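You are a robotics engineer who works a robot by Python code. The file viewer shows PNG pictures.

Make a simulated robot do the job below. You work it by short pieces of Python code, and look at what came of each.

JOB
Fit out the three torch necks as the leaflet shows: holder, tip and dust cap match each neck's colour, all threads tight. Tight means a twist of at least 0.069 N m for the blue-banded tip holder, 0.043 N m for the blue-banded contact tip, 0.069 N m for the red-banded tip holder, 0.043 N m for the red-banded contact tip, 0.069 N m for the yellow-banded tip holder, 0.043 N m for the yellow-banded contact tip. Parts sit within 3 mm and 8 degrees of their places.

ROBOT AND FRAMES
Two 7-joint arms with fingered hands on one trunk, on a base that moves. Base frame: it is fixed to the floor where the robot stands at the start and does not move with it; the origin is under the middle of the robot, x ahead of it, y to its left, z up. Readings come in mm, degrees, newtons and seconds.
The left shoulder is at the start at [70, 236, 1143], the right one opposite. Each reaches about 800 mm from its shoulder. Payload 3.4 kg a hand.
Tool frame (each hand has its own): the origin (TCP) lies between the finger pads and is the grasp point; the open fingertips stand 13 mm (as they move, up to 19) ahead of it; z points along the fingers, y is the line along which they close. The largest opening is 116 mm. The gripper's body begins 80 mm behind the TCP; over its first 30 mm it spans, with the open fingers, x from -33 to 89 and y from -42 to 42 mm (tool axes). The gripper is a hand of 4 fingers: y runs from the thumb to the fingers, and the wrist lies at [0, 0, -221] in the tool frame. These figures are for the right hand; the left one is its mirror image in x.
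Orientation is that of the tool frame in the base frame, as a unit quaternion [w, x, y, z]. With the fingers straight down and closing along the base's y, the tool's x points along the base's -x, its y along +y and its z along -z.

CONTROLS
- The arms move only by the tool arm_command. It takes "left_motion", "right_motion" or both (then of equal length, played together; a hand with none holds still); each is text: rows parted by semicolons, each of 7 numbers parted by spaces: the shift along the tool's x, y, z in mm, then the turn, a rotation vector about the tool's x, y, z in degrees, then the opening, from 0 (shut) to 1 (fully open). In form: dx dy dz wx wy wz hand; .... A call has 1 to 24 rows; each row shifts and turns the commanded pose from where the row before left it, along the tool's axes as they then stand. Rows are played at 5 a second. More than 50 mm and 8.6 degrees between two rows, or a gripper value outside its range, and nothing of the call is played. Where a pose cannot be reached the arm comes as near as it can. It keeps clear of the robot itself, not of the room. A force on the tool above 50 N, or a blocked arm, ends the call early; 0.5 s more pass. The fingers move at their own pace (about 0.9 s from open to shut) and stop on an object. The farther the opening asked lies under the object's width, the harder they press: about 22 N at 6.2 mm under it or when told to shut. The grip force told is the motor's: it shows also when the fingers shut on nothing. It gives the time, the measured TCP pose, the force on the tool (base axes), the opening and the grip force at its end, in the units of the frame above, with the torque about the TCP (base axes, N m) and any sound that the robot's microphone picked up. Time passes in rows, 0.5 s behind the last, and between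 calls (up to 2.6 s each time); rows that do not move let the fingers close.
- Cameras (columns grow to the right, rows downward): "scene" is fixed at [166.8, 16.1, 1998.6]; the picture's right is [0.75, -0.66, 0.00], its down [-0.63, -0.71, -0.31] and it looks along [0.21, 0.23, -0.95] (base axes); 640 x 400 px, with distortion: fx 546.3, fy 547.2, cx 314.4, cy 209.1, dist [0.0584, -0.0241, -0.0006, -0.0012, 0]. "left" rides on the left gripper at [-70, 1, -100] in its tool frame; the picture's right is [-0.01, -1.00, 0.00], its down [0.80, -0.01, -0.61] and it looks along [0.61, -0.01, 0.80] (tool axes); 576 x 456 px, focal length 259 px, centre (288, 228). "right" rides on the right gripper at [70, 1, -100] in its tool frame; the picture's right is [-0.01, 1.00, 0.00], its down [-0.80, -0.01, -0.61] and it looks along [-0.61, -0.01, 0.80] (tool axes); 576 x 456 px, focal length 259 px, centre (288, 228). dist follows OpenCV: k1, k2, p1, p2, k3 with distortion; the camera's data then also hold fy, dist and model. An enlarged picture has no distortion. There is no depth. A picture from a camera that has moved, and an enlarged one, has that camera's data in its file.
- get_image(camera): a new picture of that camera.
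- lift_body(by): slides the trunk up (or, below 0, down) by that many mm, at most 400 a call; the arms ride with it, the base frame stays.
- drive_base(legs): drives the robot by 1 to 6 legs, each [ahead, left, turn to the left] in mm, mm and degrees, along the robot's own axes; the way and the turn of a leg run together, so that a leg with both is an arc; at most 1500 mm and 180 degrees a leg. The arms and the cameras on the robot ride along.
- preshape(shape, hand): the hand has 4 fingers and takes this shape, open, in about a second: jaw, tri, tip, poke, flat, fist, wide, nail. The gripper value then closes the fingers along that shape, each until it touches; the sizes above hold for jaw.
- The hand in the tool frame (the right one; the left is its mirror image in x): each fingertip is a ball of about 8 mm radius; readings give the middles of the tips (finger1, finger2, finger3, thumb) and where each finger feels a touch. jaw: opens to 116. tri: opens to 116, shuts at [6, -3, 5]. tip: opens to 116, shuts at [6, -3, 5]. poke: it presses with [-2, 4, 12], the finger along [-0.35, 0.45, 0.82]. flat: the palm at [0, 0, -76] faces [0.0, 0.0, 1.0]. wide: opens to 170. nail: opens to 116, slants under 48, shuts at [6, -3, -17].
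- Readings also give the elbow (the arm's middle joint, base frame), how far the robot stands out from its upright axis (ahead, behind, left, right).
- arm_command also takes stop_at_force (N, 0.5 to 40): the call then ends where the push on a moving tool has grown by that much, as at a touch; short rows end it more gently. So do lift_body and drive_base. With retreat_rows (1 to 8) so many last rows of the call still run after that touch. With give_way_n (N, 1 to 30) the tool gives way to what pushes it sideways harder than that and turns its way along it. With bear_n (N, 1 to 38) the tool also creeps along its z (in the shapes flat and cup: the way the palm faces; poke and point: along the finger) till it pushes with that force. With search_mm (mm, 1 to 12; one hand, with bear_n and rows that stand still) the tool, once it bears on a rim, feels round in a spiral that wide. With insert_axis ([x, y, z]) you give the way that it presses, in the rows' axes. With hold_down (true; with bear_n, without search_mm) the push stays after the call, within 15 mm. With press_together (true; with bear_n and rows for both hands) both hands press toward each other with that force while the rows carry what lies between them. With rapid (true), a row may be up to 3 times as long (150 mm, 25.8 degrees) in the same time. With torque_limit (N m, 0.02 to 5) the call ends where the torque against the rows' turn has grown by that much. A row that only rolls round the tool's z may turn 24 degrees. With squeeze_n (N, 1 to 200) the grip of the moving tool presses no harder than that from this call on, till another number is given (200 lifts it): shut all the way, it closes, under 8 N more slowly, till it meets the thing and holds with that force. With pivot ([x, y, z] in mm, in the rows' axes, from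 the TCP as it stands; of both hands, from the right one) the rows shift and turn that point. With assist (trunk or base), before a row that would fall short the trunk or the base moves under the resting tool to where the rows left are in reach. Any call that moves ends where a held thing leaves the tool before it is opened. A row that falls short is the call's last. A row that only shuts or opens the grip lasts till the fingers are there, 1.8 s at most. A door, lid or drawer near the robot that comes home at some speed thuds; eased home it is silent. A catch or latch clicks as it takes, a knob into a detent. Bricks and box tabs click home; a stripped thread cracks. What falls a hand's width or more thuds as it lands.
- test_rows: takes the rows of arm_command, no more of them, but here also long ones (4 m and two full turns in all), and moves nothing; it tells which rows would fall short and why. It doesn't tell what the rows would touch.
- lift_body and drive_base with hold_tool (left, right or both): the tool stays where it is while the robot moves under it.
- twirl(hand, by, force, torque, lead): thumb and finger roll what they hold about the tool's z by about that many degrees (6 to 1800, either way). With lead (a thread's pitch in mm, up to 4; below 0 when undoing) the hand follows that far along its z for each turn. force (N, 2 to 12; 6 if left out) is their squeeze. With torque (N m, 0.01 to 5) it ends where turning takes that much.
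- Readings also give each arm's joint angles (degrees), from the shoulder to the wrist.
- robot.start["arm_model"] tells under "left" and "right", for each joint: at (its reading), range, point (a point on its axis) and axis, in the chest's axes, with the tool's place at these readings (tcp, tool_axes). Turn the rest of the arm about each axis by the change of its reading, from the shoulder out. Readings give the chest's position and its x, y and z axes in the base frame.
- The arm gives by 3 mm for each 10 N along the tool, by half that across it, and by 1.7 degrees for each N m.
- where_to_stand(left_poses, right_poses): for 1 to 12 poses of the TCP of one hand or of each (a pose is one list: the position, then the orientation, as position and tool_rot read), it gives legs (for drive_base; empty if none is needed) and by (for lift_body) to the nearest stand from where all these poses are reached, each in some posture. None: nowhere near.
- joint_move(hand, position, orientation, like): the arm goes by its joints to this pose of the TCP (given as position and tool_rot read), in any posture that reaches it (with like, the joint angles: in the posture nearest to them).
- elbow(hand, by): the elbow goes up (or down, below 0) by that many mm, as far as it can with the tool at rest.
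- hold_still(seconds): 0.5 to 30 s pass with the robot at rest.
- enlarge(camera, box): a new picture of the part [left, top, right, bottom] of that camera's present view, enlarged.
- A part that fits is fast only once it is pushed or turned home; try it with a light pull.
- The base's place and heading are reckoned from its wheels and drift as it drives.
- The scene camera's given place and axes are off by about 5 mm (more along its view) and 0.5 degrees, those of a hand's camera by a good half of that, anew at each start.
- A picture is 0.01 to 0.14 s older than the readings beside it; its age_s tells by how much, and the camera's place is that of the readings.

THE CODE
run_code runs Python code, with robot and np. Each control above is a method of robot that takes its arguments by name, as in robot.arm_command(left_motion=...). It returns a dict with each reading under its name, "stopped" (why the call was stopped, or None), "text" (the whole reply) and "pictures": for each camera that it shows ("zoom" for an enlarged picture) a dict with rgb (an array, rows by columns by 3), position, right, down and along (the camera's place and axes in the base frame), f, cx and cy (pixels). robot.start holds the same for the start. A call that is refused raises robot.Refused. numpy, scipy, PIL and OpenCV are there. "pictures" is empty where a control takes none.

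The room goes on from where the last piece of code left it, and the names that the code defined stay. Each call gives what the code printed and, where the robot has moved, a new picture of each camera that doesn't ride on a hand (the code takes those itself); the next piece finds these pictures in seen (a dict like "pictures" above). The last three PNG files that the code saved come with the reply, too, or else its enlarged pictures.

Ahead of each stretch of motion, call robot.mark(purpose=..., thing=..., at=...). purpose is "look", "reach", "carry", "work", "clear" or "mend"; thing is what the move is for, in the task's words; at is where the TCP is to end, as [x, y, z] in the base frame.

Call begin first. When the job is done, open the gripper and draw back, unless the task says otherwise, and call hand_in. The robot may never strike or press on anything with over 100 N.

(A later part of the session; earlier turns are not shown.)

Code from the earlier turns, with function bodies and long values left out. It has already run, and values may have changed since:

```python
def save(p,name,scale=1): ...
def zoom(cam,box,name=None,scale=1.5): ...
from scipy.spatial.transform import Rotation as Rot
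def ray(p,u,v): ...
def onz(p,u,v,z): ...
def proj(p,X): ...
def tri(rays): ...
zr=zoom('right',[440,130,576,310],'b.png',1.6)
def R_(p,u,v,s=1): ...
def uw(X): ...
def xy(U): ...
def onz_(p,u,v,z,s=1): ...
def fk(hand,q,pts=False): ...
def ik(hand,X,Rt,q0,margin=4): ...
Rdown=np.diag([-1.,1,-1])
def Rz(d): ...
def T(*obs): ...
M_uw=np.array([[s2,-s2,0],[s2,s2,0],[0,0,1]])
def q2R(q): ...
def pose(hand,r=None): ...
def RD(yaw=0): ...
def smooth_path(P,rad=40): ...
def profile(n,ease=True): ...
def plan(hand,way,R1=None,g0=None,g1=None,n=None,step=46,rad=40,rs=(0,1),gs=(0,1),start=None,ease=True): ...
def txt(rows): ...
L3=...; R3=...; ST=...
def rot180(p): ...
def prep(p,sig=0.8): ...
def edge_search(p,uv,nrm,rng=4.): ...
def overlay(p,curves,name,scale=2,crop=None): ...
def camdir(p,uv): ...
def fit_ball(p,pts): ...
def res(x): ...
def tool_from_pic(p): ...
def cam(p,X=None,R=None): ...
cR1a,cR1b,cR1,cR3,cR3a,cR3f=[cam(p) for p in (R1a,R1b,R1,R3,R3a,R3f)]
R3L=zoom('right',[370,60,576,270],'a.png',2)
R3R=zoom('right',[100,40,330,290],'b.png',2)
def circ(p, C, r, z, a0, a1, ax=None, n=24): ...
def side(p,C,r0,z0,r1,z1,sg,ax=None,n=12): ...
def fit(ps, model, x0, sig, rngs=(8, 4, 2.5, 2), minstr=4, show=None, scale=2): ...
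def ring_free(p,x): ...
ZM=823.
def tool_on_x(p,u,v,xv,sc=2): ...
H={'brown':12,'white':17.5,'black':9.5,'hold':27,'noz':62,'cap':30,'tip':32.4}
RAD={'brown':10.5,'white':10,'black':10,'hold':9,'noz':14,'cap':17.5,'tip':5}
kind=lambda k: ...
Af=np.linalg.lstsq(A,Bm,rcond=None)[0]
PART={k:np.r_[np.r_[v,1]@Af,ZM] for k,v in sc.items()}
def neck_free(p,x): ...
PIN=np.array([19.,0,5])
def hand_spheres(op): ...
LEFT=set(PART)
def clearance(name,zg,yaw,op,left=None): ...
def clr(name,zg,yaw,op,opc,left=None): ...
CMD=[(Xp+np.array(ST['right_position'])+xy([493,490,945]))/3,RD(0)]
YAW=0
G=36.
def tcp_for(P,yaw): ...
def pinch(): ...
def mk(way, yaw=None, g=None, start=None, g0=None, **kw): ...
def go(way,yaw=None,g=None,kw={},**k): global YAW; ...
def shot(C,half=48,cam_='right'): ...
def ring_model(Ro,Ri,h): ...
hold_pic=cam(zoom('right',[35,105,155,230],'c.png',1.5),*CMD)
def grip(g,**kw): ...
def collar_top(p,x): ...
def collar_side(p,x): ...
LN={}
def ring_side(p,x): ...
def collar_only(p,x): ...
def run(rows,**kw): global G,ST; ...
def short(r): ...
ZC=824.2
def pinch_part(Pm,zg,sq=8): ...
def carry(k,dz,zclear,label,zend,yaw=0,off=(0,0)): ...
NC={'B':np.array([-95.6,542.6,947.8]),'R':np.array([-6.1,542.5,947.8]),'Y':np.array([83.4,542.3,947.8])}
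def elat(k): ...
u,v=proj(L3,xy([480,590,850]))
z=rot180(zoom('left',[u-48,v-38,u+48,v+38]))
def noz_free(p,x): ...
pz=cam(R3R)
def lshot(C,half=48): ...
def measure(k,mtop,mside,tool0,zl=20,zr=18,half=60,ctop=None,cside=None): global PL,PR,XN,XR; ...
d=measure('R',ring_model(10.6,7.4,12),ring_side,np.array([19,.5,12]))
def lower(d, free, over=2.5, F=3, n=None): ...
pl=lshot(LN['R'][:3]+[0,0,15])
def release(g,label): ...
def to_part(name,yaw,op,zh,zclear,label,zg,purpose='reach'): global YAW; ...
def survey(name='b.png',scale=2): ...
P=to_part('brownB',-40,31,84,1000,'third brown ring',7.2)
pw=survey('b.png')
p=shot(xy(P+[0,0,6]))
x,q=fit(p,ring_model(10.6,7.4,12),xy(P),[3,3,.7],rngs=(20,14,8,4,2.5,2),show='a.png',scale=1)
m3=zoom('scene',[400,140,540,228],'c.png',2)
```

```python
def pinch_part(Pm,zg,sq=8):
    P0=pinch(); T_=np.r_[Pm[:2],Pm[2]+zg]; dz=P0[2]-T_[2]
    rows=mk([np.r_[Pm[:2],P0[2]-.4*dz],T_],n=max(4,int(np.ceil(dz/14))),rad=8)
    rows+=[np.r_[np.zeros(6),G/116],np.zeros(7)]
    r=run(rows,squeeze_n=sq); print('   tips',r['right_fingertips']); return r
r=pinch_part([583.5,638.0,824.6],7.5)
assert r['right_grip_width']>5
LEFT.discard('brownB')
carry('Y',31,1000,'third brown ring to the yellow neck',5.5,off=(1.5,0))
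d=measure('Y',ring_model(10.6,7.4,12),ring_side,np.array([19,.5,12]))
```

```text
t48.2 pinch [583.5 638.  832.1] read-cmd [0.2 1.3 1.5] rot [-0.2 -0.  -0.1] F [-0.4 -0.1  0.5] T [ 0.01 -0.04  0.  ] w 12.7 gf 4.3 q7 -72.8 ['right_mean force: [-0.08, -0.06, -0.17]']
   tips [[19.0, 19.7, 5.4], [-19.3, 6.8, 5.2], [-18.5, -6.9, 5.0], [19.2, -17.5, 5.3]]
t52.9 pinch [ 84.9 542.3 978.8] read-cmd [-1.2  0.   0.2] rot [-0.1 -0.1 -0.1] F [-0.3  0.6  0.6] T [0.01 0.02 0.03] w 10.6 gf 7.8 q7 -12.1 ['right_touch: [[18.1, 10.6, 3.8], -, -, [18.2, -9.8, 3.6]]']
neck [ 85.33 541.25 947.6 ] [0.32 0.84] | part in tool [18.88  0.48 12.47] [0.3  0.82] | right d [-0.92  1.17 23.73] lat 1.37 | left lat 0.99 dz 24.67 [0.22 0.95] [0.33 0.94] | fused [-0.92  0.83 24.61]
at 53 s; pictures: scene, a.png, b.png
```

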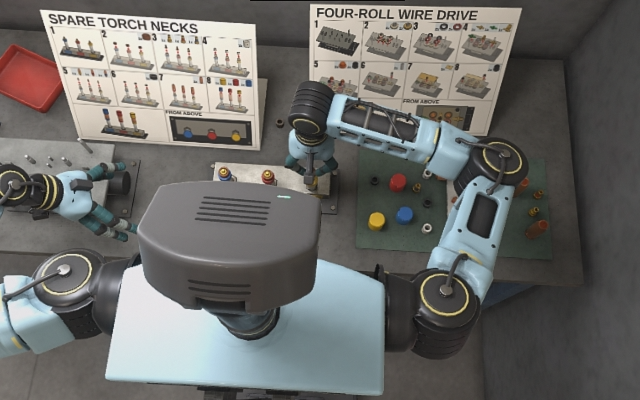

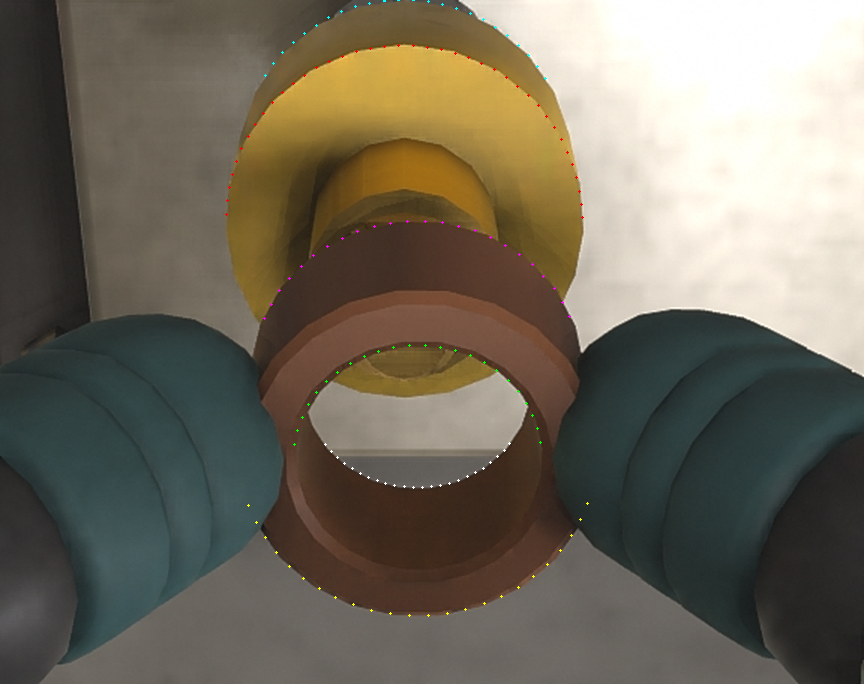

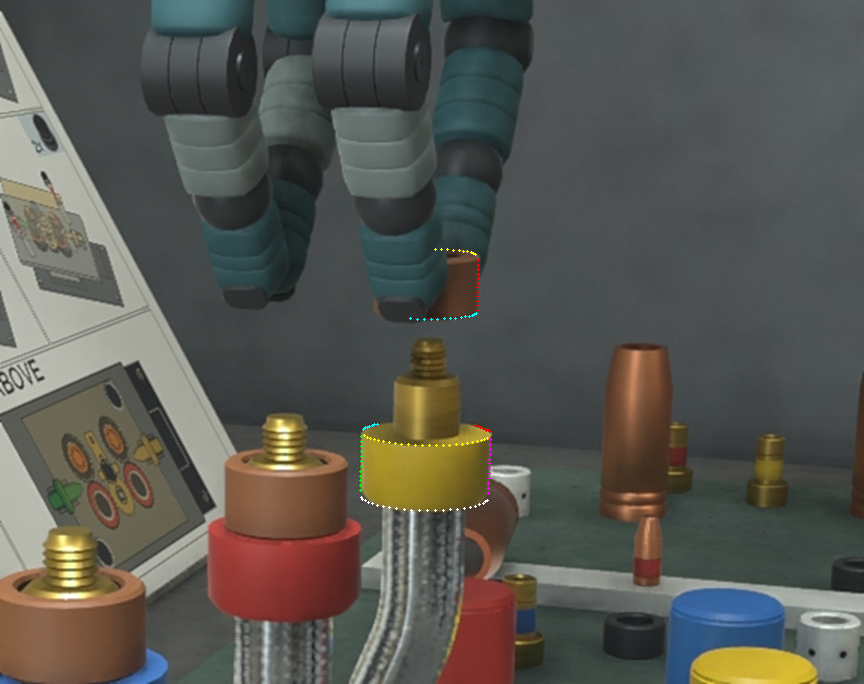

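```python
robot.mark(purpose='carry',thing='third brown ring onto the yellow neck',at=list(tcp_for(pinch()-d,0)))
r=lower(d,8)
pl=lshot(LN['Y'][:3]+[0,0,15]); save(pl,'c.png',1.5)
NC['R']=np.array([-4.5,542.2,947.8]); NC['Y']=np.array([85.3,541.6,947.8]); NC['B']=np.array([-95.3,542.7,947.8])
def sc2rob(p,u,v,z,s):
    w=uw(onz_(p,u,v,z,s)); return np.r_[np.r_[w[:2],1]@Af,z]
zc_=ZM+9+13.4
A_=sc2rob(m3,343,312,zc_,2); B_=sc2rob(m3,622,291,zc_,2); print('narrow end',A_,'wide end',B_,np.linalg.norm(A_-B_),np.degrees(np.arctan2(*(B_-A_)[1::-1])))
print('strip top z',T((cam(R3L),517,97,2),(cam(zr),710,242,1.6)))
```

```text
t54.7 pinch [ 85.82 541.47 951.69] read-cmd [-0.8 -0.3  2.5] rot [-0.1 -0.1 -0.1] F [0.  0.7 1.2] T [-0.03 -0.01  0.  ] w 10.6 gf 8.4 q7 -12.9 ['right_touch: [[19.3, 10.4, 4.6], -, -, [18.4, -10.2, 4.1]]']
narrow end [364.28 604.53 845.4 ] wide end [434.95 614.45 845.4 ] 71.35790005683582 7.993482173608739
strip top z (array([392.03, 449.15, 832.33]), [0.39, 0.39])
at 55 s; pictures: scene, c.png
```

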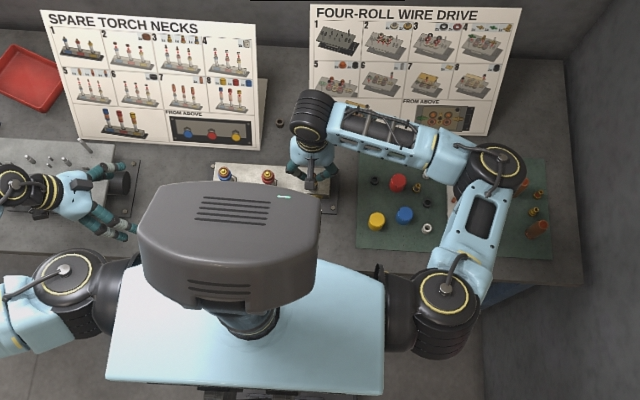

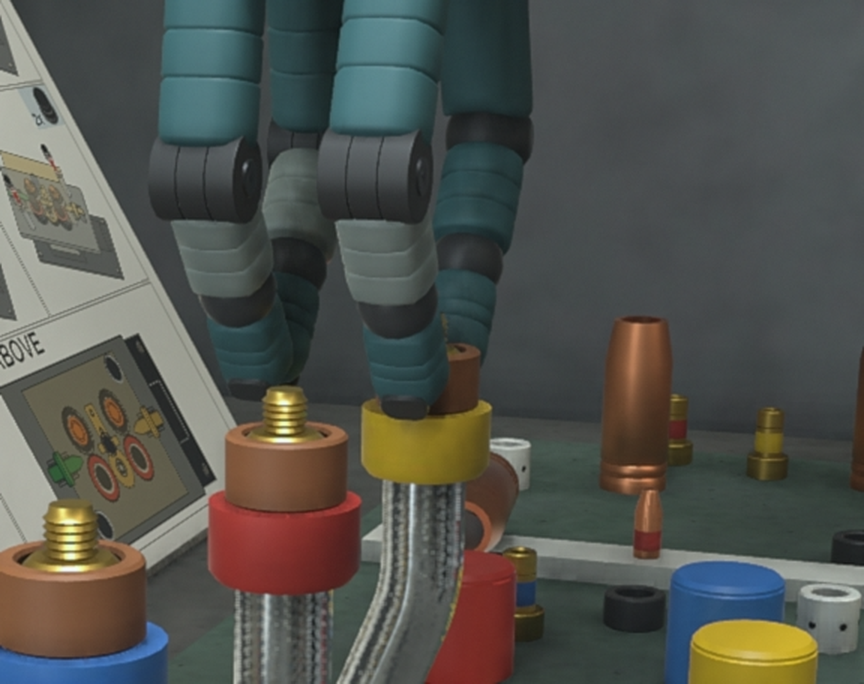

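```python
_RD=RD
def RD(yaw=0): return yaw if isinstance(yaw,np.ndarray) else Rz(45+yaw)@Rdown
a_=xy((A_-B_)/np.linalg.norm(A_-B_)); Z=np.array([0,0,1.]); ph=np.radians(38)
def frame(xt,zt): return np.c_[xt,np.cross(zt,xt),zt]
RG=frame(a_*np.cos(ph)-Z*np.sin(ph),-a_*np.sin(ph)-Z*np.cos(ph))
dd=xy([0,1,0]); RS=frame(Z*np.cos(ph)+dd*np.sin(ph),-Z*np.sin(ph)+dd*np.cos(ph))
PG=A_-uw(a_)*24+[.3,.5,1.2]; PS=np.array([478,535,ZC+46])
Xc=np.array(ST['chest position']); Rc=np.array(ST['chest axes']).T
q=np.array(ST['right_joint angles'])
from scipy.spatial.transform import Slerp
def chain(seq,q):
    for (P1,R1_),(P2,R2_) in zip(seq[:-1],seq[1:]):
        sl=Slerp([0,1],Rot.from_matrix([R1_,R2_]))
        for t in np.linspace(0,1,7)[1:]:
            R=sl(t).as_matrix(); X=xy(P1*(1-t)+P2*t)-R@PIN
            q,e=ik('right',Rc.T@(X-Xc),Rc.T@R,q)
        print(P2,q.round(0),round(e,2),'elbow',uw(Xc+Rc@fk('right',q,True)[2][3]).round(0))
    return q
chain([(pinch()+[0,0,50],RD(0)),(PG+[0,0,60],RG),(PG,RG),(PG+[0,0,70],RG),(PS+[0,0,60],RS),(PS,RS),(np.array([594,575,920.]),RD(-65))],q)
way=[pinch()+[0,0,58],np.array([220,570,1005.]),PG-uw(RG[:,2])*55+[0,0,25],PG-uw(RG[:,2])*55]
rows=mk(way,RG,g=42,g0=42,rs=(.22,.88),rad=45); print(len(rows),robot.test_rows(right_motion=txt(rows))['text'])
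```

```text
[388.35 608.37 906.6 ] [  60.   55.  -85.  104.   41. -102.   43.] 0.0 elbow [ 474.  386. 1182.]
[388.35 608.37 846.6 ] [ 56.  50. -88.  96.  37. -95.  46.] 0.0 elbow [ 460.  391. 1160.]
[388.35 608.37 916.6 ] [  61.   56.  -84.  105.   42. -103.   43.] 0.0 elbow [ 476.  386. 1186.]
[478.  535.  930.2] [ 102.  126. -142.  124.   18.  -12.  135.] 0.0 elbow [ 496.   88. 1217.]
[478.  535.  870.2] [  95.  113. -143.  117.   -7.  -10.  168.] 28.49 elbow [ 524.  140. 1239.]
[594. 575. 920.] [ 47.  77. -60.  69. -94.  76. 144.] 0.0 elbow [ 528.  300. 1222.]
18 every row is in reach
right fingertips at the last pose, as now bent (base frame): [[686.0, 190.0, 892.0], [704.0, 163.0, 915.0], [698.0, 155.0, 915.0], [667.0, 165.0, 892.0]]
at 55 s; pictures: scene
```

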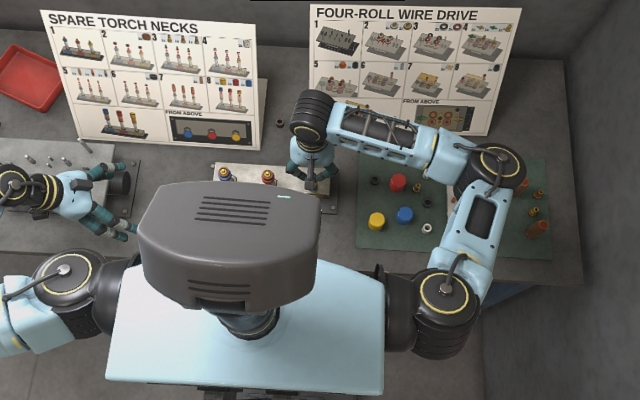

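```python
for hd in (180,188,170):
    dd=xy([np.cos(np.radians(hd)),np.sin(np.radians(hd)),0]); RS=frame(Z*np.cos(ph)+dd*np.sin(ph),-Z*np.sin(ph)+dd*np.cos(ph))
    PS=np.array([446,648,ZC+46]); print(hd)
    chain([(PG+[0,0,70],RG),(PS+[0,0,60],RS),(PS,RS),(np.array([450,620,960.]),RD(-80))],np.array([60,55,-85,104,41,-102,43.]))
    print('wrist',PS-uw(RS[:,2])*226-uw(RS[:,0])*19)
print('wall?',T((cam(R3),0,20,2),(cam(R3),0,20,2)) if 0 else '', 'table right edge',uw(onz_(pw,360,365,ZM-2,2)),uw(onz_(pw,740,672,ZM-2,2)),'leaflet corner',uw(onz_(pw,935,250,ZM-2,2)),uw(onz_(pw,1150,105,ZM-2,2)))
```

```text
180
[446.  648.  930.2] [  59.   43.  -58.   11.  117. -101.  -38.] 12.79 elbow [ 437.  421. 1171.]
[446.  648.  870.2] [ 53.  42. -59.  11. 120. -93. -42.] 28.85 elbow [ 430.  414. 1149.]
[450. 620. 960.] [ 60.  73. -68.  89.  82. -83.   5.] 0.0 elbow [ 520.  325. 1226.]
wrist [635.79 648.   994.37]
188
[446.  648.  930.2] [  60.   42.  -55.   11.  109. -103.  -43.] 25.04 elbow [ 432.  428. 1175.]
[446.  648.  870.2] [ 55.  40. -56.  11. 112. -95. -46.] 40.52 elbow [ 426.  420. 1153.]
[450. 620. 960.] [ 56.  72. -63.  89.  80. -85.   5.] 0.0 elbow [ 519.  325. 1220.]
wrist [633.94 674.41 994.37]
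170
[446.  648.  930.2] [ 51.  52. -57.  27. 127. -92. -28.] 0.01 elbow [ 468.  383. 1163.]
[446.  648.  870.2] [ 51.  43. -59.  11. 127. -90. -38.] 12.96 elbow [ 435.  406. 1143.]
[450. 620. 960.] [ 60.  73. -68.  89.  82. -83.   5.] 0.0 elbow [ 520.  326. 1226.]
wrist [632.9  615.04 994.37]
wall?  table right edge [683.37 616.41 821.  ] [680.76 924.2  821.  ] leaflet corner [488.   722.14 821.  ] [423.56 720.37 821.  ]
at 55 s; pictures: none, as the robot has not moved
```

```python
def body_spheres(op):
    S=list(hand_spheres(op))
    for z in (-92,-112,-135):
        for x in (-20,0,20):
            for y in (-29,0,29): S.append((x,y,z,14))
    for z in (-100,-120): S+= [(-48,-8,z,13),(-48,8,z,13)]
    S+=[(50,0,-102,8),(74,0,-100,18)]
    return np.array(S)
def clear_pose(Pp,R,op,skip=(),parts=None):
    parts=parts or {k:PART[k] for k in LEFT}
    S=body_spheres(op); Pw=(S[:,:3]-PIN)@(M_uw@R).T+Pp; best=(99,None)
    for k,v in parts.items():
        if k in skip: continue
        d=np.linalg.norm(Pw[:,:2]-v[:2],axis=1)-RAD[kind(k)]; dz=np.maximum(Pw[:,2]-(ZC+H[kind(k)]),0)
        c_=(np.hypot(np.maximum(d,0),dz)-S[:,3]).min()
        if c_<best[0]: best=(round(float(c_),1),k)
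    d=np.hypot(np.maximum(np.abs(Pw[:,0]-403.7)-12.5,0),np.maximum(np.abs(Pw[:,1]-548)-100,0)); dz=np.maximum(Pw[:,2]-(ZC+9.3),0); c_=(np.hypot(d,dz)-S[:,3]).min()
    if c_<best[0] and 'strip' not in skip: best=(round(float(c_),1),'strip')
    return best
print('grasp',clear_pose(PG,RG,40,('nozA','strip')),clear_pose(PG,RG,20,('nozA','strip')))
out=[]
for u in range(210,540,15):
  for w in range(450,656,15):
    if abs(u-404)<32: continue
    dmin=min(np.linalg.norm(PART[k][:2]-[u,w])-RAD[kind(k)] for k in LEFT if k!='nozA')
    if dmin<40: continue
    for hd in range(105,196,15):
        dd=xy([np.cos(np.radians(hd)),np.sin(np.radians(hd)),0]); RS=frame(Z*np.cos(ph)+dd*np.sin(ph),-Z*np.sin(ph)+dd*np.cos(ph)); PS=np.array([u,w,ZC+46.])
        c_=clear_pose(PS,RS,42,('nozA',))
        if c_[0]<9: continue
        q,e=ik('right',Rc.T@(xy(PS)-RS@PIN-Xc),Rc.T@RS,np.array([50,70,-70,80,100,-60,20.]),margin=8)
        if e<.5 and abs(q[5])>22: out.append((u,w,hd,round(dmin),c_,q.round(0).tolist()))
for o in out: print(o)
```

```text
grasp (8.6, 'tipY') (5.2, 'tipY')
(210, 645, 195, 47, (9.2, 'capR'), [48.0, 35.0, -63.0, 45.0, 117.0, -82.0, -22.0])
(240, 645, 195, 47, (10.8, 'capR'), [49.0, 35.0, -62.0, 40.0, 117.0, -86.0, -27.0])
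(255, 645, 195, 48, (15.2, 'capR'), [50.0, 34.0, -62.0, 36.0, 117.0, -88.0, -29.0])
(270, 645, 180, 45, (11.3, 'capR'), [40.0, 48.0, -59.0, 57.0, 123.0, -73.0, -17.0])
(270, 645, 195, 45, (9.7, 'whiteA'), [51.0, 33.0, -61.0, 31.0, 116.0, -91.0, -32.0])
(450, 585, 120, 55, (9.0, 'nozB'), [-36.0, 47.0, 18.0, 94.0, 105.0, -40.0, 18.0])
(465, 555, 105, 57, (15.3, 'blackB'), [31.0, 95.0, -94.0, 105.0, 84.0, 23.0, 82.0])
(480, 555, 105, 54, (12.9, 'nozC'), [30.0, 95.0, -92.0, 103.0, 77.0, 23.0, 89.0])
at 55 s; pictures: none, as the robot has not moved
```

```python
for u,w,hd in [(265,648,188),(268,650,185),(262,650,190)]:
    dd=xy([np.cos(np.radians(hd)),np.sin(np.radians(hd)),0]); RS=frame(Z*np.cos(ph)+dd*np.sin(ph),-Z*np.sin(ph)+dd*np.cos(ph)); PS=np.array([u,w,ZC+46.])
    print(u,w,hd,clear_pose(PS,RS,42,('nozA',)),ik('right',Rc.T@(xy(PS)-RS@PIN-Xc),Rc.T@RS,np.array([50,70,-70,80,100,-60,20.])))
release(40,'brown ring on the yellow neck')
robot.mark(purpose='mend',thing='fallen gas nozzle',at=list(tcp_for(PG,RG)))
way=[pinch()+[0,0,62],np.array([220,570,1008.]),PG-uw(RG[:,2])*55+[0,0,28],PG-uw(RG[:,2])*55]
go(way,RG,rs=(.22,.85),rad=45)
pw=survey('b.png',1.5)
p=shot(xy((A_+B_)/2),half=90); save(p,'a.png',2)
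save(lshot(LN['R'][:3]+[0,0,15]),'c.png',1.5)
```

```text
265 648 188 (13.6, 'whiteA') (array([ 46.08,  40.56, -60.02,  44.77, 119.69, -81.96, -23.28]), np.float64(0.007923367897131477))
268 650 185 (13.0, 'whiteA') (array([ 44.47,  42.7 , -59.37,  47.98, 120.83, -79.15, -21.06]), np.float64(0.0067369263607694315))
262 650 190 (15.0, 'whiteA') (array([ 47.82,  37.97, -60.44,  40.7 , 118.56, -84.29, -25.26]), np.float64(0.009701860290278051))
t55.9 pinch [ 85.82 541.47 951.69] read-cmd [-0.7  0.4  1.2] rot [-0.2  0.1  0. ] F [-0.4 -0.7 -0.1] T [-0.01 -0.02  0.01] w 38.9 gf 0.0 q7 -12.9 ['right_mean force: [0.21, 0.06, 0.34]']
t60.3 pinch [354.82 603.66 889.94] read-cmd [-0.5 -0.2  2.8] rot [-0.1  0.2  0. ] F [ 0.7 -0.1 -0.9] T [ 0.   -0.01  0.02] w 38.9 gf 0.0 q7 48.4 []
at 60 s; pictures: scene, b.png, a.png, c.png
```

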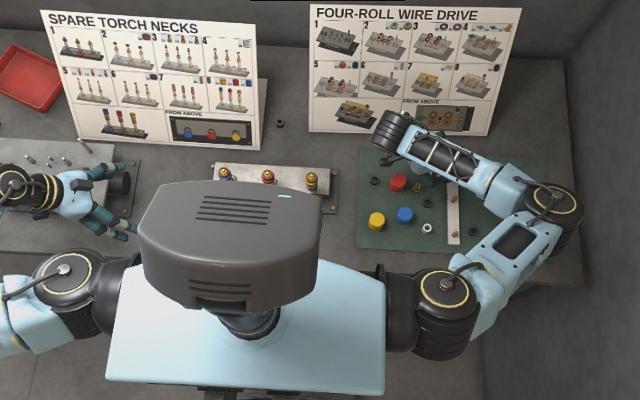

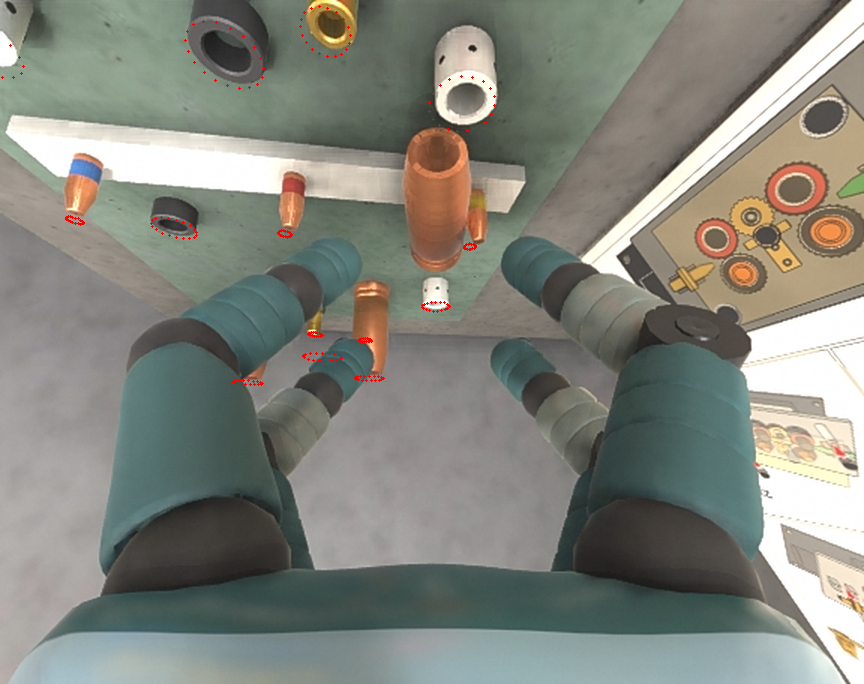

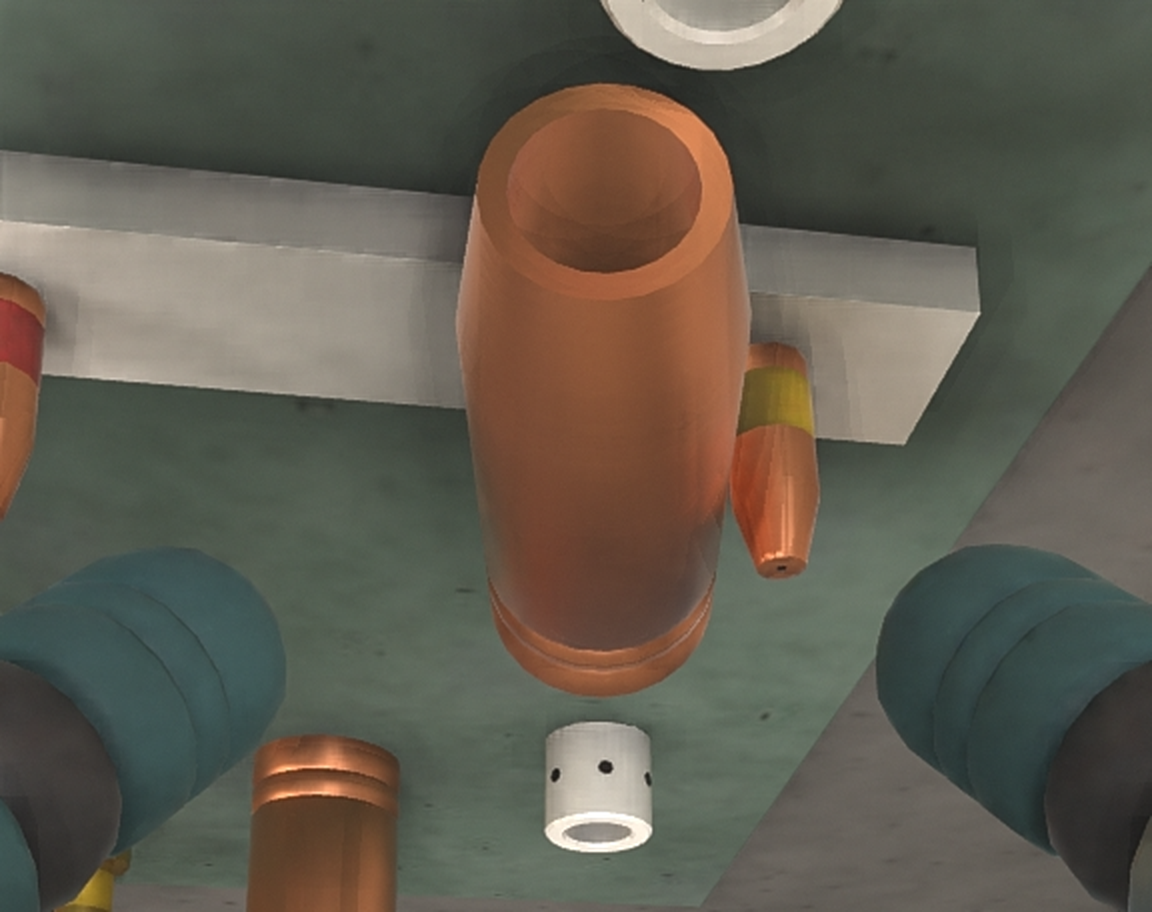

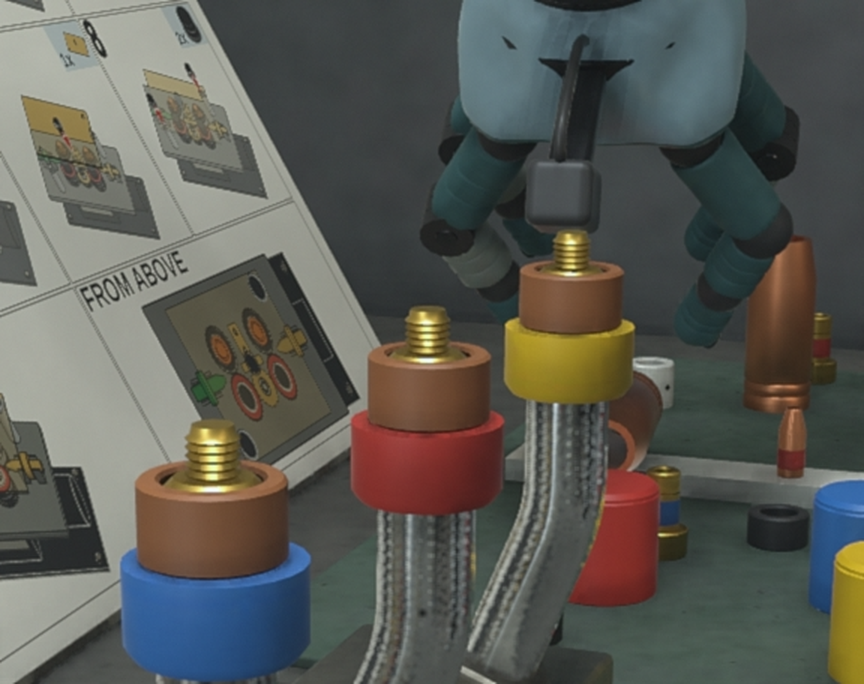

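```python
def noz_lying(p,x):
    Cn=x[:3]; az_,el=np.radians(x[3:5]); ax=-xy([np.cos(az_)*np.cos(el),np.sin(az_)*np.cos(el),np.sin(el)]); Rn,L,Rt,Ri,Lc=x[5:10]; C=Cn-ax*L
    return [circ(p,C,Rn-.2,.3,-60,60,ax),side(p,C,Rn,12,Rn,Lc-2,1,ax),side(p,C,Rn,12,Rn,Lc-2,-1,ax),side(p,C,Rn,Lc,Rt,L,1,ax),side(p,C,Rn,Lc,Rt,L,-1,ax),circ(p,C,Rt,L,0,360,ax,n=40),circ(p,C,Ri,L,0,360,ax,n=30)]
c0=onz_(p,604,190,ZC+9.3+13.4-2,2)
x,q=fit(p,noz_lying,np.r_[c0,8,0,13.4,70,9.8,7.4,50],[3,3,2,2,1,.1,1,.5,.5,3],rngs=(14,10,8,4,2.5,2),show='a.png'); print(uw(x[:3]),x[3:],q); xno=x
print('strip top corner',uw(onz_(p,979,312,ZC+9.3-2,2)),'tipY top',uw(onz_(p,781,567,ZC+32.4-2,2)))
print('white B',T((p,599,832,2),(cR3f,416,757,2)))
```

```text
[362.47 606.61 844.85] [ 8.09 -0.62 13.4  69.23 10.3   7.8  52.88] [0.16 0.92]
strip top corner [389.93 649.44 831.5 ] tipY top [402.73 631.21 854.6 ]
white B (array([524.56, 629.91, 839.62]), [0.18, 0.18])
at 60 s; pictures: a.png
```

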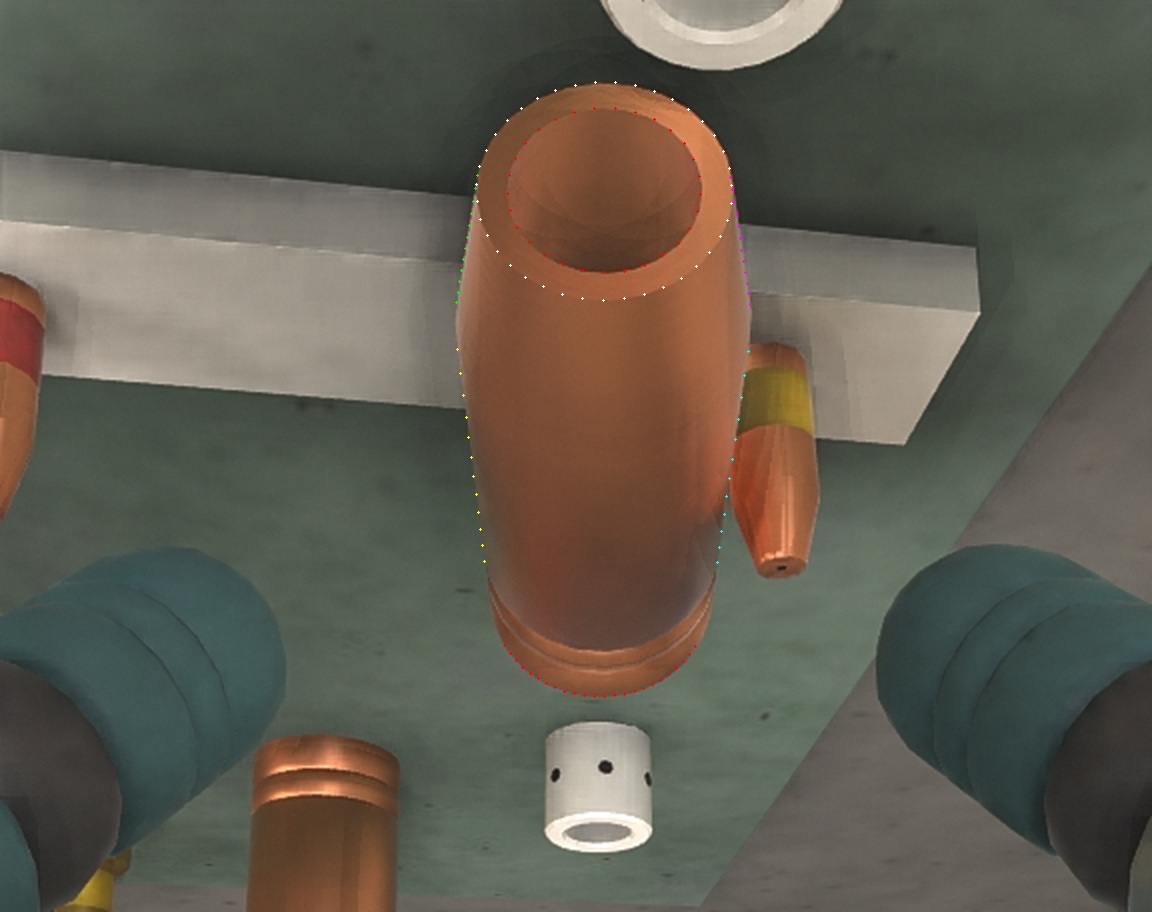

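```python
az_=np.radians(xno[3]); PG=uw(xno[:3])+np.array([np.cos(az_),np.sin(az_),-.01])*24.5
zt=uw(RG[:,2])
rows=mk([PG-zt*30,PG],n=5,rad=10)+[np.r_[np.zeros(6),G/116],np.zeros(7),np.zeros(7),np.zeros(7)]
r=run(rows,squeeze_n=16); print(r['right_fingertips'])
p=shot(xy(PG),half=100)
x,q=fit(p,noz_lying,xno,[3,3,2,3,3,.01,.01,.01,.01,.01],rngs=(14,10,8,4,2.5,2),show='a.png',scale=1.5); print(uw(x[:3]),x[3:5],q,PG)
```

```text
t63.8 pinch [386.73 610.06 844.61] read-cmd [-1.5 -0.5  2.7] rot [-0.1  0.2  0. ] F [ 0.6 -0.1  0.1] T [-0.02 -0.02  0.  ] w 13.2 gf 16.3 q7 47.1 ['right_mean force: [-0.04, -0.2, 0.02]', 'right_touch: [[18.4, 15.2, 3.8], -, -, [17.7, -9.9, 4.2]]']
[[19.2, 21.0, 4.4], [-18.8, 4.8, 4.1], [-19.1, -4.0, 3.9], [19.6, -15.2, 3.8]]
[361.98 607.18 845.27] [ 8.95 -1.27] [0.58 0.47] [386.73 610.06 844.61]
at 64 s; pictures: scene, a.png
```

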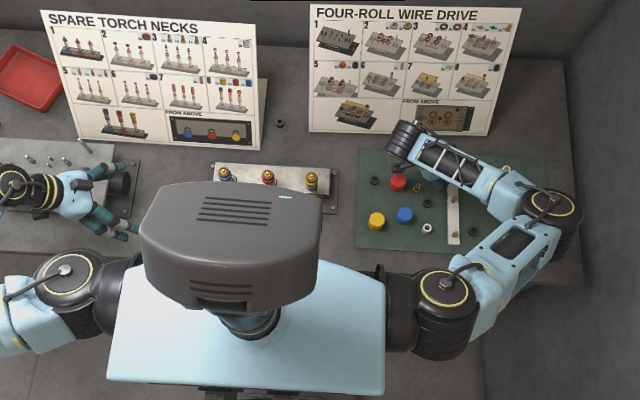

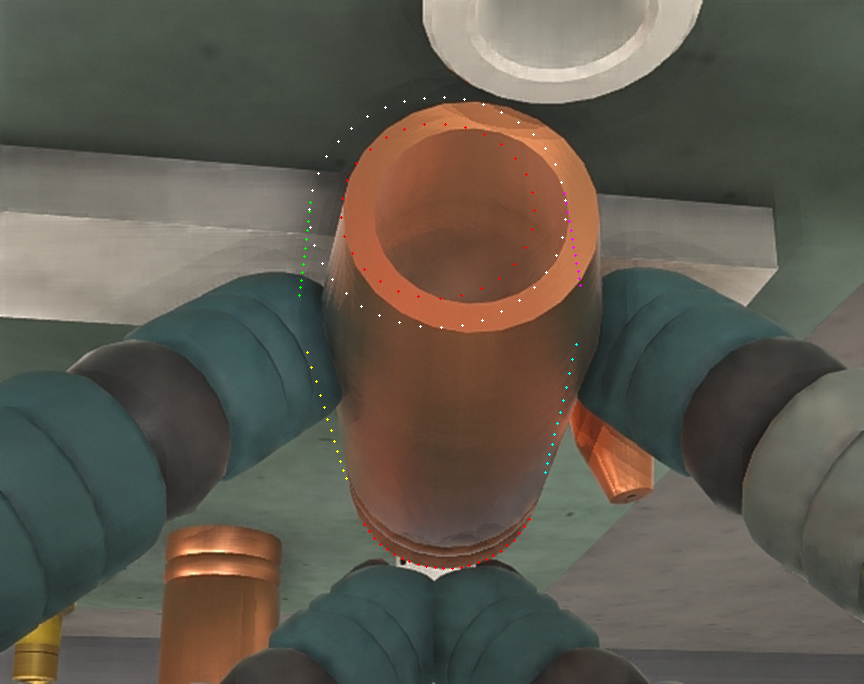

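```python
hd=188; dd=xy([np.cos(np.radians(hd)),np.sin(np.radians(hd)),0]); RS=frame(Z*np.cos(ph)+dd*np.sin(ph),-Z*np.sin(ph)+dd*np.cos(ph)); PS=np.array([263,647,ZC+45.])
robot.mark(purpose='mend',thing='stand the gas nozzle up on the mat',at=list(tcp_for(PS,RS)))
P=pinch()
way=[P+[0,-3,12],P+[-8,-3,75],PS+[0,0,62],PS+[0,0,20]]
rows=mk(way,RS,rs=(.2,.88),rad=30); t=robot.test_rows(right_motion=txt(rows))['text']; print(len(rows),t[:150])
assert t.startswith('every')
r=go(way,RS,rs=(.2,.88),rad=30); print(r['right_fingertips'])
p=shot(xy(pinch()),half=110); save(p,'a.png',1.5)
pl=lshot(xy(PS)); save(pl,'b.png',1.5)
pw=survey('c.png',1.5)
```

```text
18 every row is in reach
right fingertips at the last pose, as now bent (base frame): [[656.0, 289.0, 891.0], [665.0, 262.0, 861.0], [659.0, 254.0, 861.0
t67.9 pinch [263.  647.  889.2] read-cmd [-0.6  0.2  1.8] rot [ 0.  -0.1 -0.1] F [-0.1  0.  -1.5] T [ 0.01 -0.04  0.  ] w 13.3 gf 15.8 q7 -18.5 ['right_touch: [[18.6, 16.0, 3.9], -, -, [17.2, -10.2, 4.4]]']
[[19.2, 21.0, 4.4], [-18.8, 4.8, 4.1], [-19.1, -4.0, 3.9], [19.6, -15.2, 3.8]]
at 68 s; pictures: scene, a.png, b.png, c.png
```

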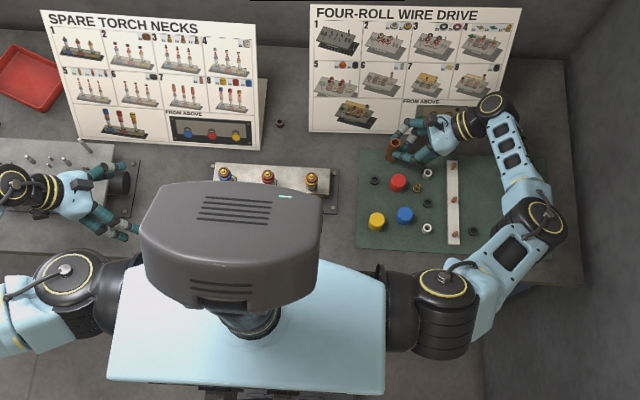

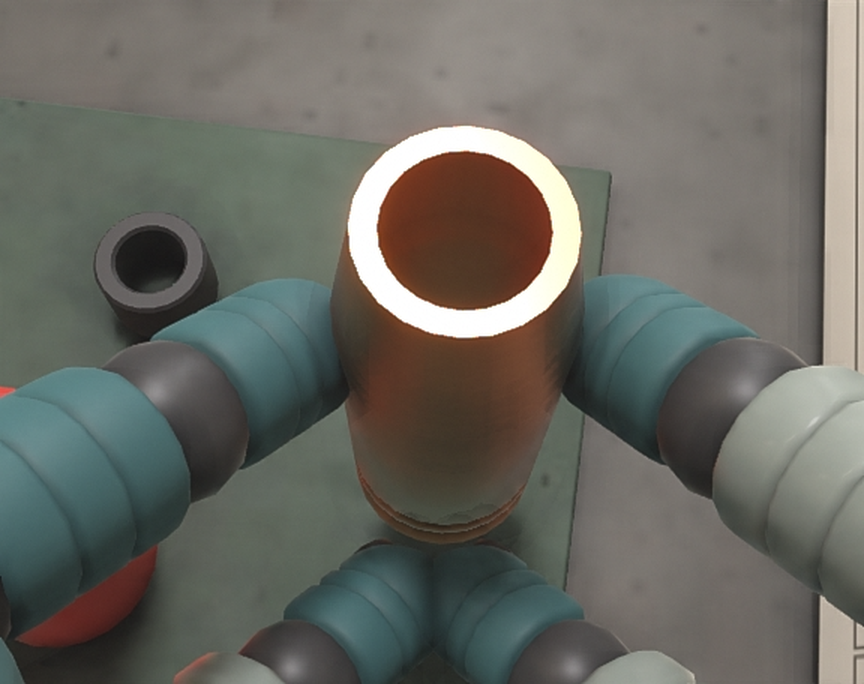

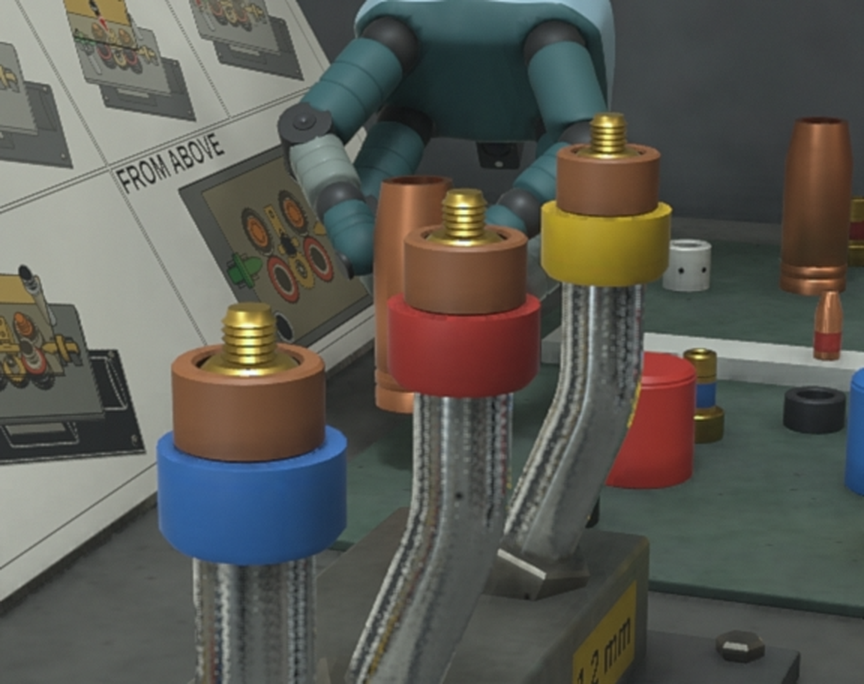

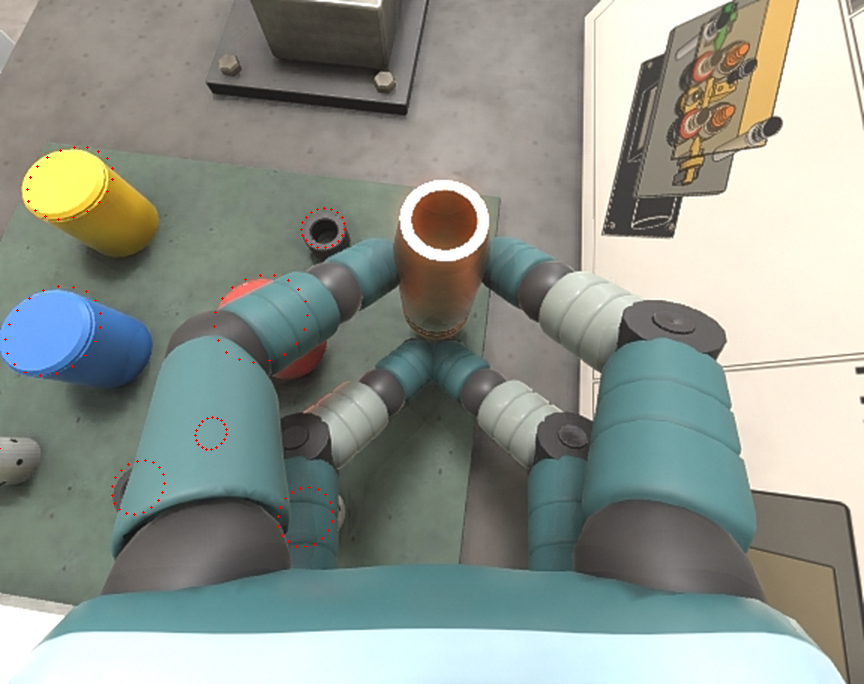

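```python
r=go([pinch()+[0,0,-26]],n=6,ease=False,kw=dict(stop_at_force=2.5))
assert r['stopped']
r=grip(42); print(r['right_fingertips'])
p=shot(xy(pinch()),half=110); save(p,'a.png',1.5)
pl=lshot(xy(PS)); save(pl,'b.png',1.5)
def noz_up(p,x):
    C=x[:3]
    return [side(p,C,13.4,12,13.4,50,1),side(p,C,13.4,12,13.4,50,-1),circ(p,C,13.2,.3,-60,60),circ(p,C,10.3,69.2,0,360,n=40),circ(p,C,7.8,69.2,0,360,n=30)]
x,q=fit(p,noz_up,xy(np.r_[pinch()[:2]+[0,1.5],pinch()[2]-44.5]),[3,3,2],rngs=(14,10,8,4,2.5,2),show='a.png',scale=1.5); print(uw(x),q)
```

```text
planned end [263.  647.  863.2]
t69.8 pinch [263.   647.   868.56] read-cmd [-1.1 -0.7  0.8] rot [ 0.  -0.2 -0.1] F [-0.6 -0.4 -0.1] T [ 0.03 -0.03  0.  ] w 13.5 gf 16.0 q7 -21.8 ['right_touch: [[18.1, 16.3, 3.9], -, -, [17.7, -11.4, 4.4]]', "stopped in row 6 (right hand): the force on the tool changed by as much as was asked; the commanded pose now lies on the row's line, as far along as the tool got"]
t71.0 pinch [263.   647.   868.56] read-cmd [-1.2 -1.   1. ] rot [ 0.  -0.2 -0.1] F [-0.3  0.4 -0.4] T [ 0.01 -0.02 -0.03] w 42.5 gf 0.0 q7 -21.7 ['right_mean force: [-0.18, -0.06, -0.14]']
[[18.8, 29.6, 4.6], [-19.3, 28.9, 4.4], [-19.5, -28.9, 5.5], [19.0, -29.3, 4.6]]
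[262.32 648.99 823.66] [0.36 0.77]
at 71 s; pictures: scene, b.png, a.png
```

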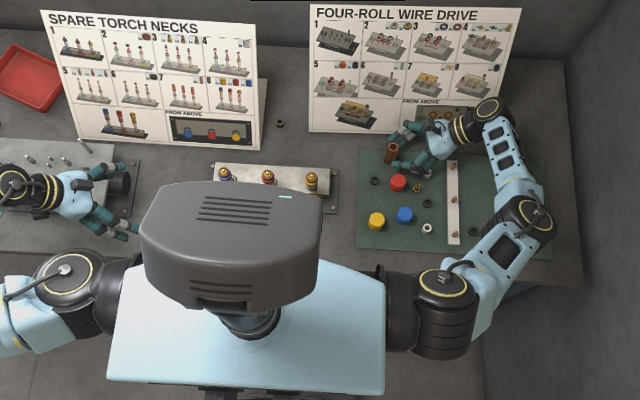

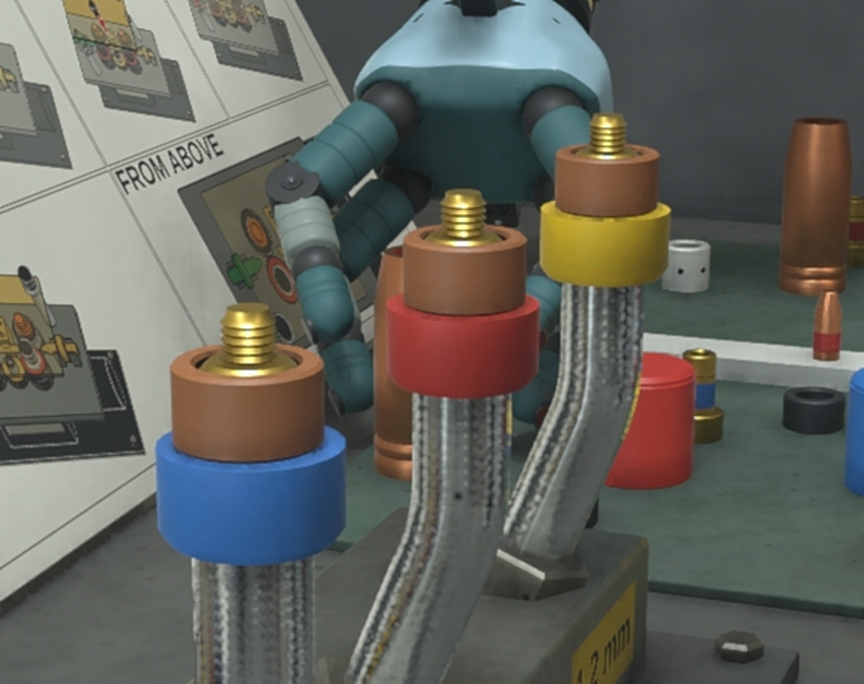

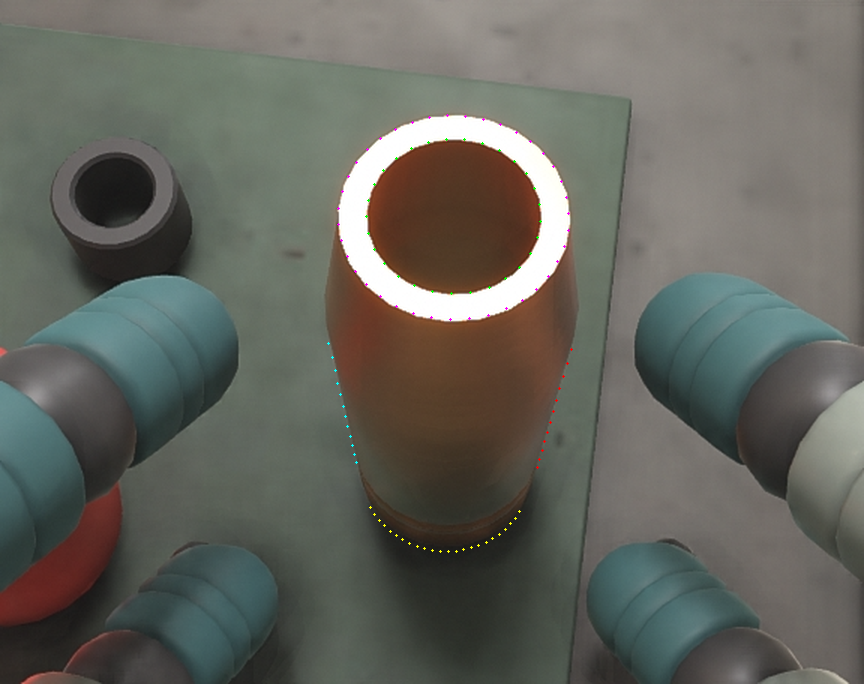

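```python
PART['nozA']=np.array([262.1,648.6,ZM])
def hold_free(p,x):
    C=x[:3];Rb,hb,Rs,h,Ri=x[3:8]
    return [circ(p,C,Rb,.3,-70,70),circ(p,C,Rb,hb,100,125,n=5),circ(p,C,Rb,hb,235,260,n=5),side(p,C,Rs,hb+5,Rs,h-1,1),side(p,C,Rs,hb+5,Rs,h-1,-1),circ(p,C,Rs,h-.5,100,260),circ(p,C,Ri,h-.5,0,360,n=20),circ(p,C,Rs,hb,-70,70,n=12)]
cs=[]
for k,(u,v) in {'holdY':(399,287),'holdR':(227,581)}.items():
    C=onz_(hold_pic,u,v,ZC+27,1.5); C[2]=ZC
    x,q=fit(hold_pic,hold_free,np.r_[C,8.7,7.5,5.5,27,3],[2,2,.01,1,1.5,.6,2,.5],rngs=(12,8,6,4,2.5,2)); print(k,uw(x[:3]),x[3:],q); cs+=[proj(hold_pic,c_) for c_ in hold_free(hold_pic,x)]
overlay(hold_pic,cs,'a.png',2)
pl=lshot(xy(PART['holdY']+[0,0,14]),half=24); save(pl,'b.png',1.5); print(pl['f'],np.linalg.norm(xy(PART['holdY'])-pl['position']))
for y in range(-105,-74,5): print(y,clr('holdB',20,y,20,0),clr('holdB',22,y,20,0))
```

```text
holdY [580.01 533.52 824.2 ] [ 8.13  4.89  5.53 28.22  3.13] [0.3  0.76]
holdR [594.29 576.15 824.2 ] [ 9.08  5.95  5.52 27.51  3.05] [0.3  0.84]
3109.0 993.8772719071073
-105 (np.float64(2.5), 'blackA') (np.float64(4.5), 'blackA')
-100 (np.float64(2.8), 'blackA') (np.float64(4.8), 'blackA')
-95 (np.float64(4.1), 'blackA') (np.float64(5.9), 'blackA')
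-90 (np.float64(4.8), 'whiteA') (np.float64(5.8), 'whiteA')
-85 (np.float64(1.6), 'whiteA') (np.float64(2.8), 'whiteA')
-80 (np.float64(-1.4), 'whiteA') (np.float64(-0.4), 'whiteA')
-75 (np.float64(-4.5), 'whiteA') (np.float64(-2.9), 'whiteA')
at 71 s; pictures: a.png, b.png
```

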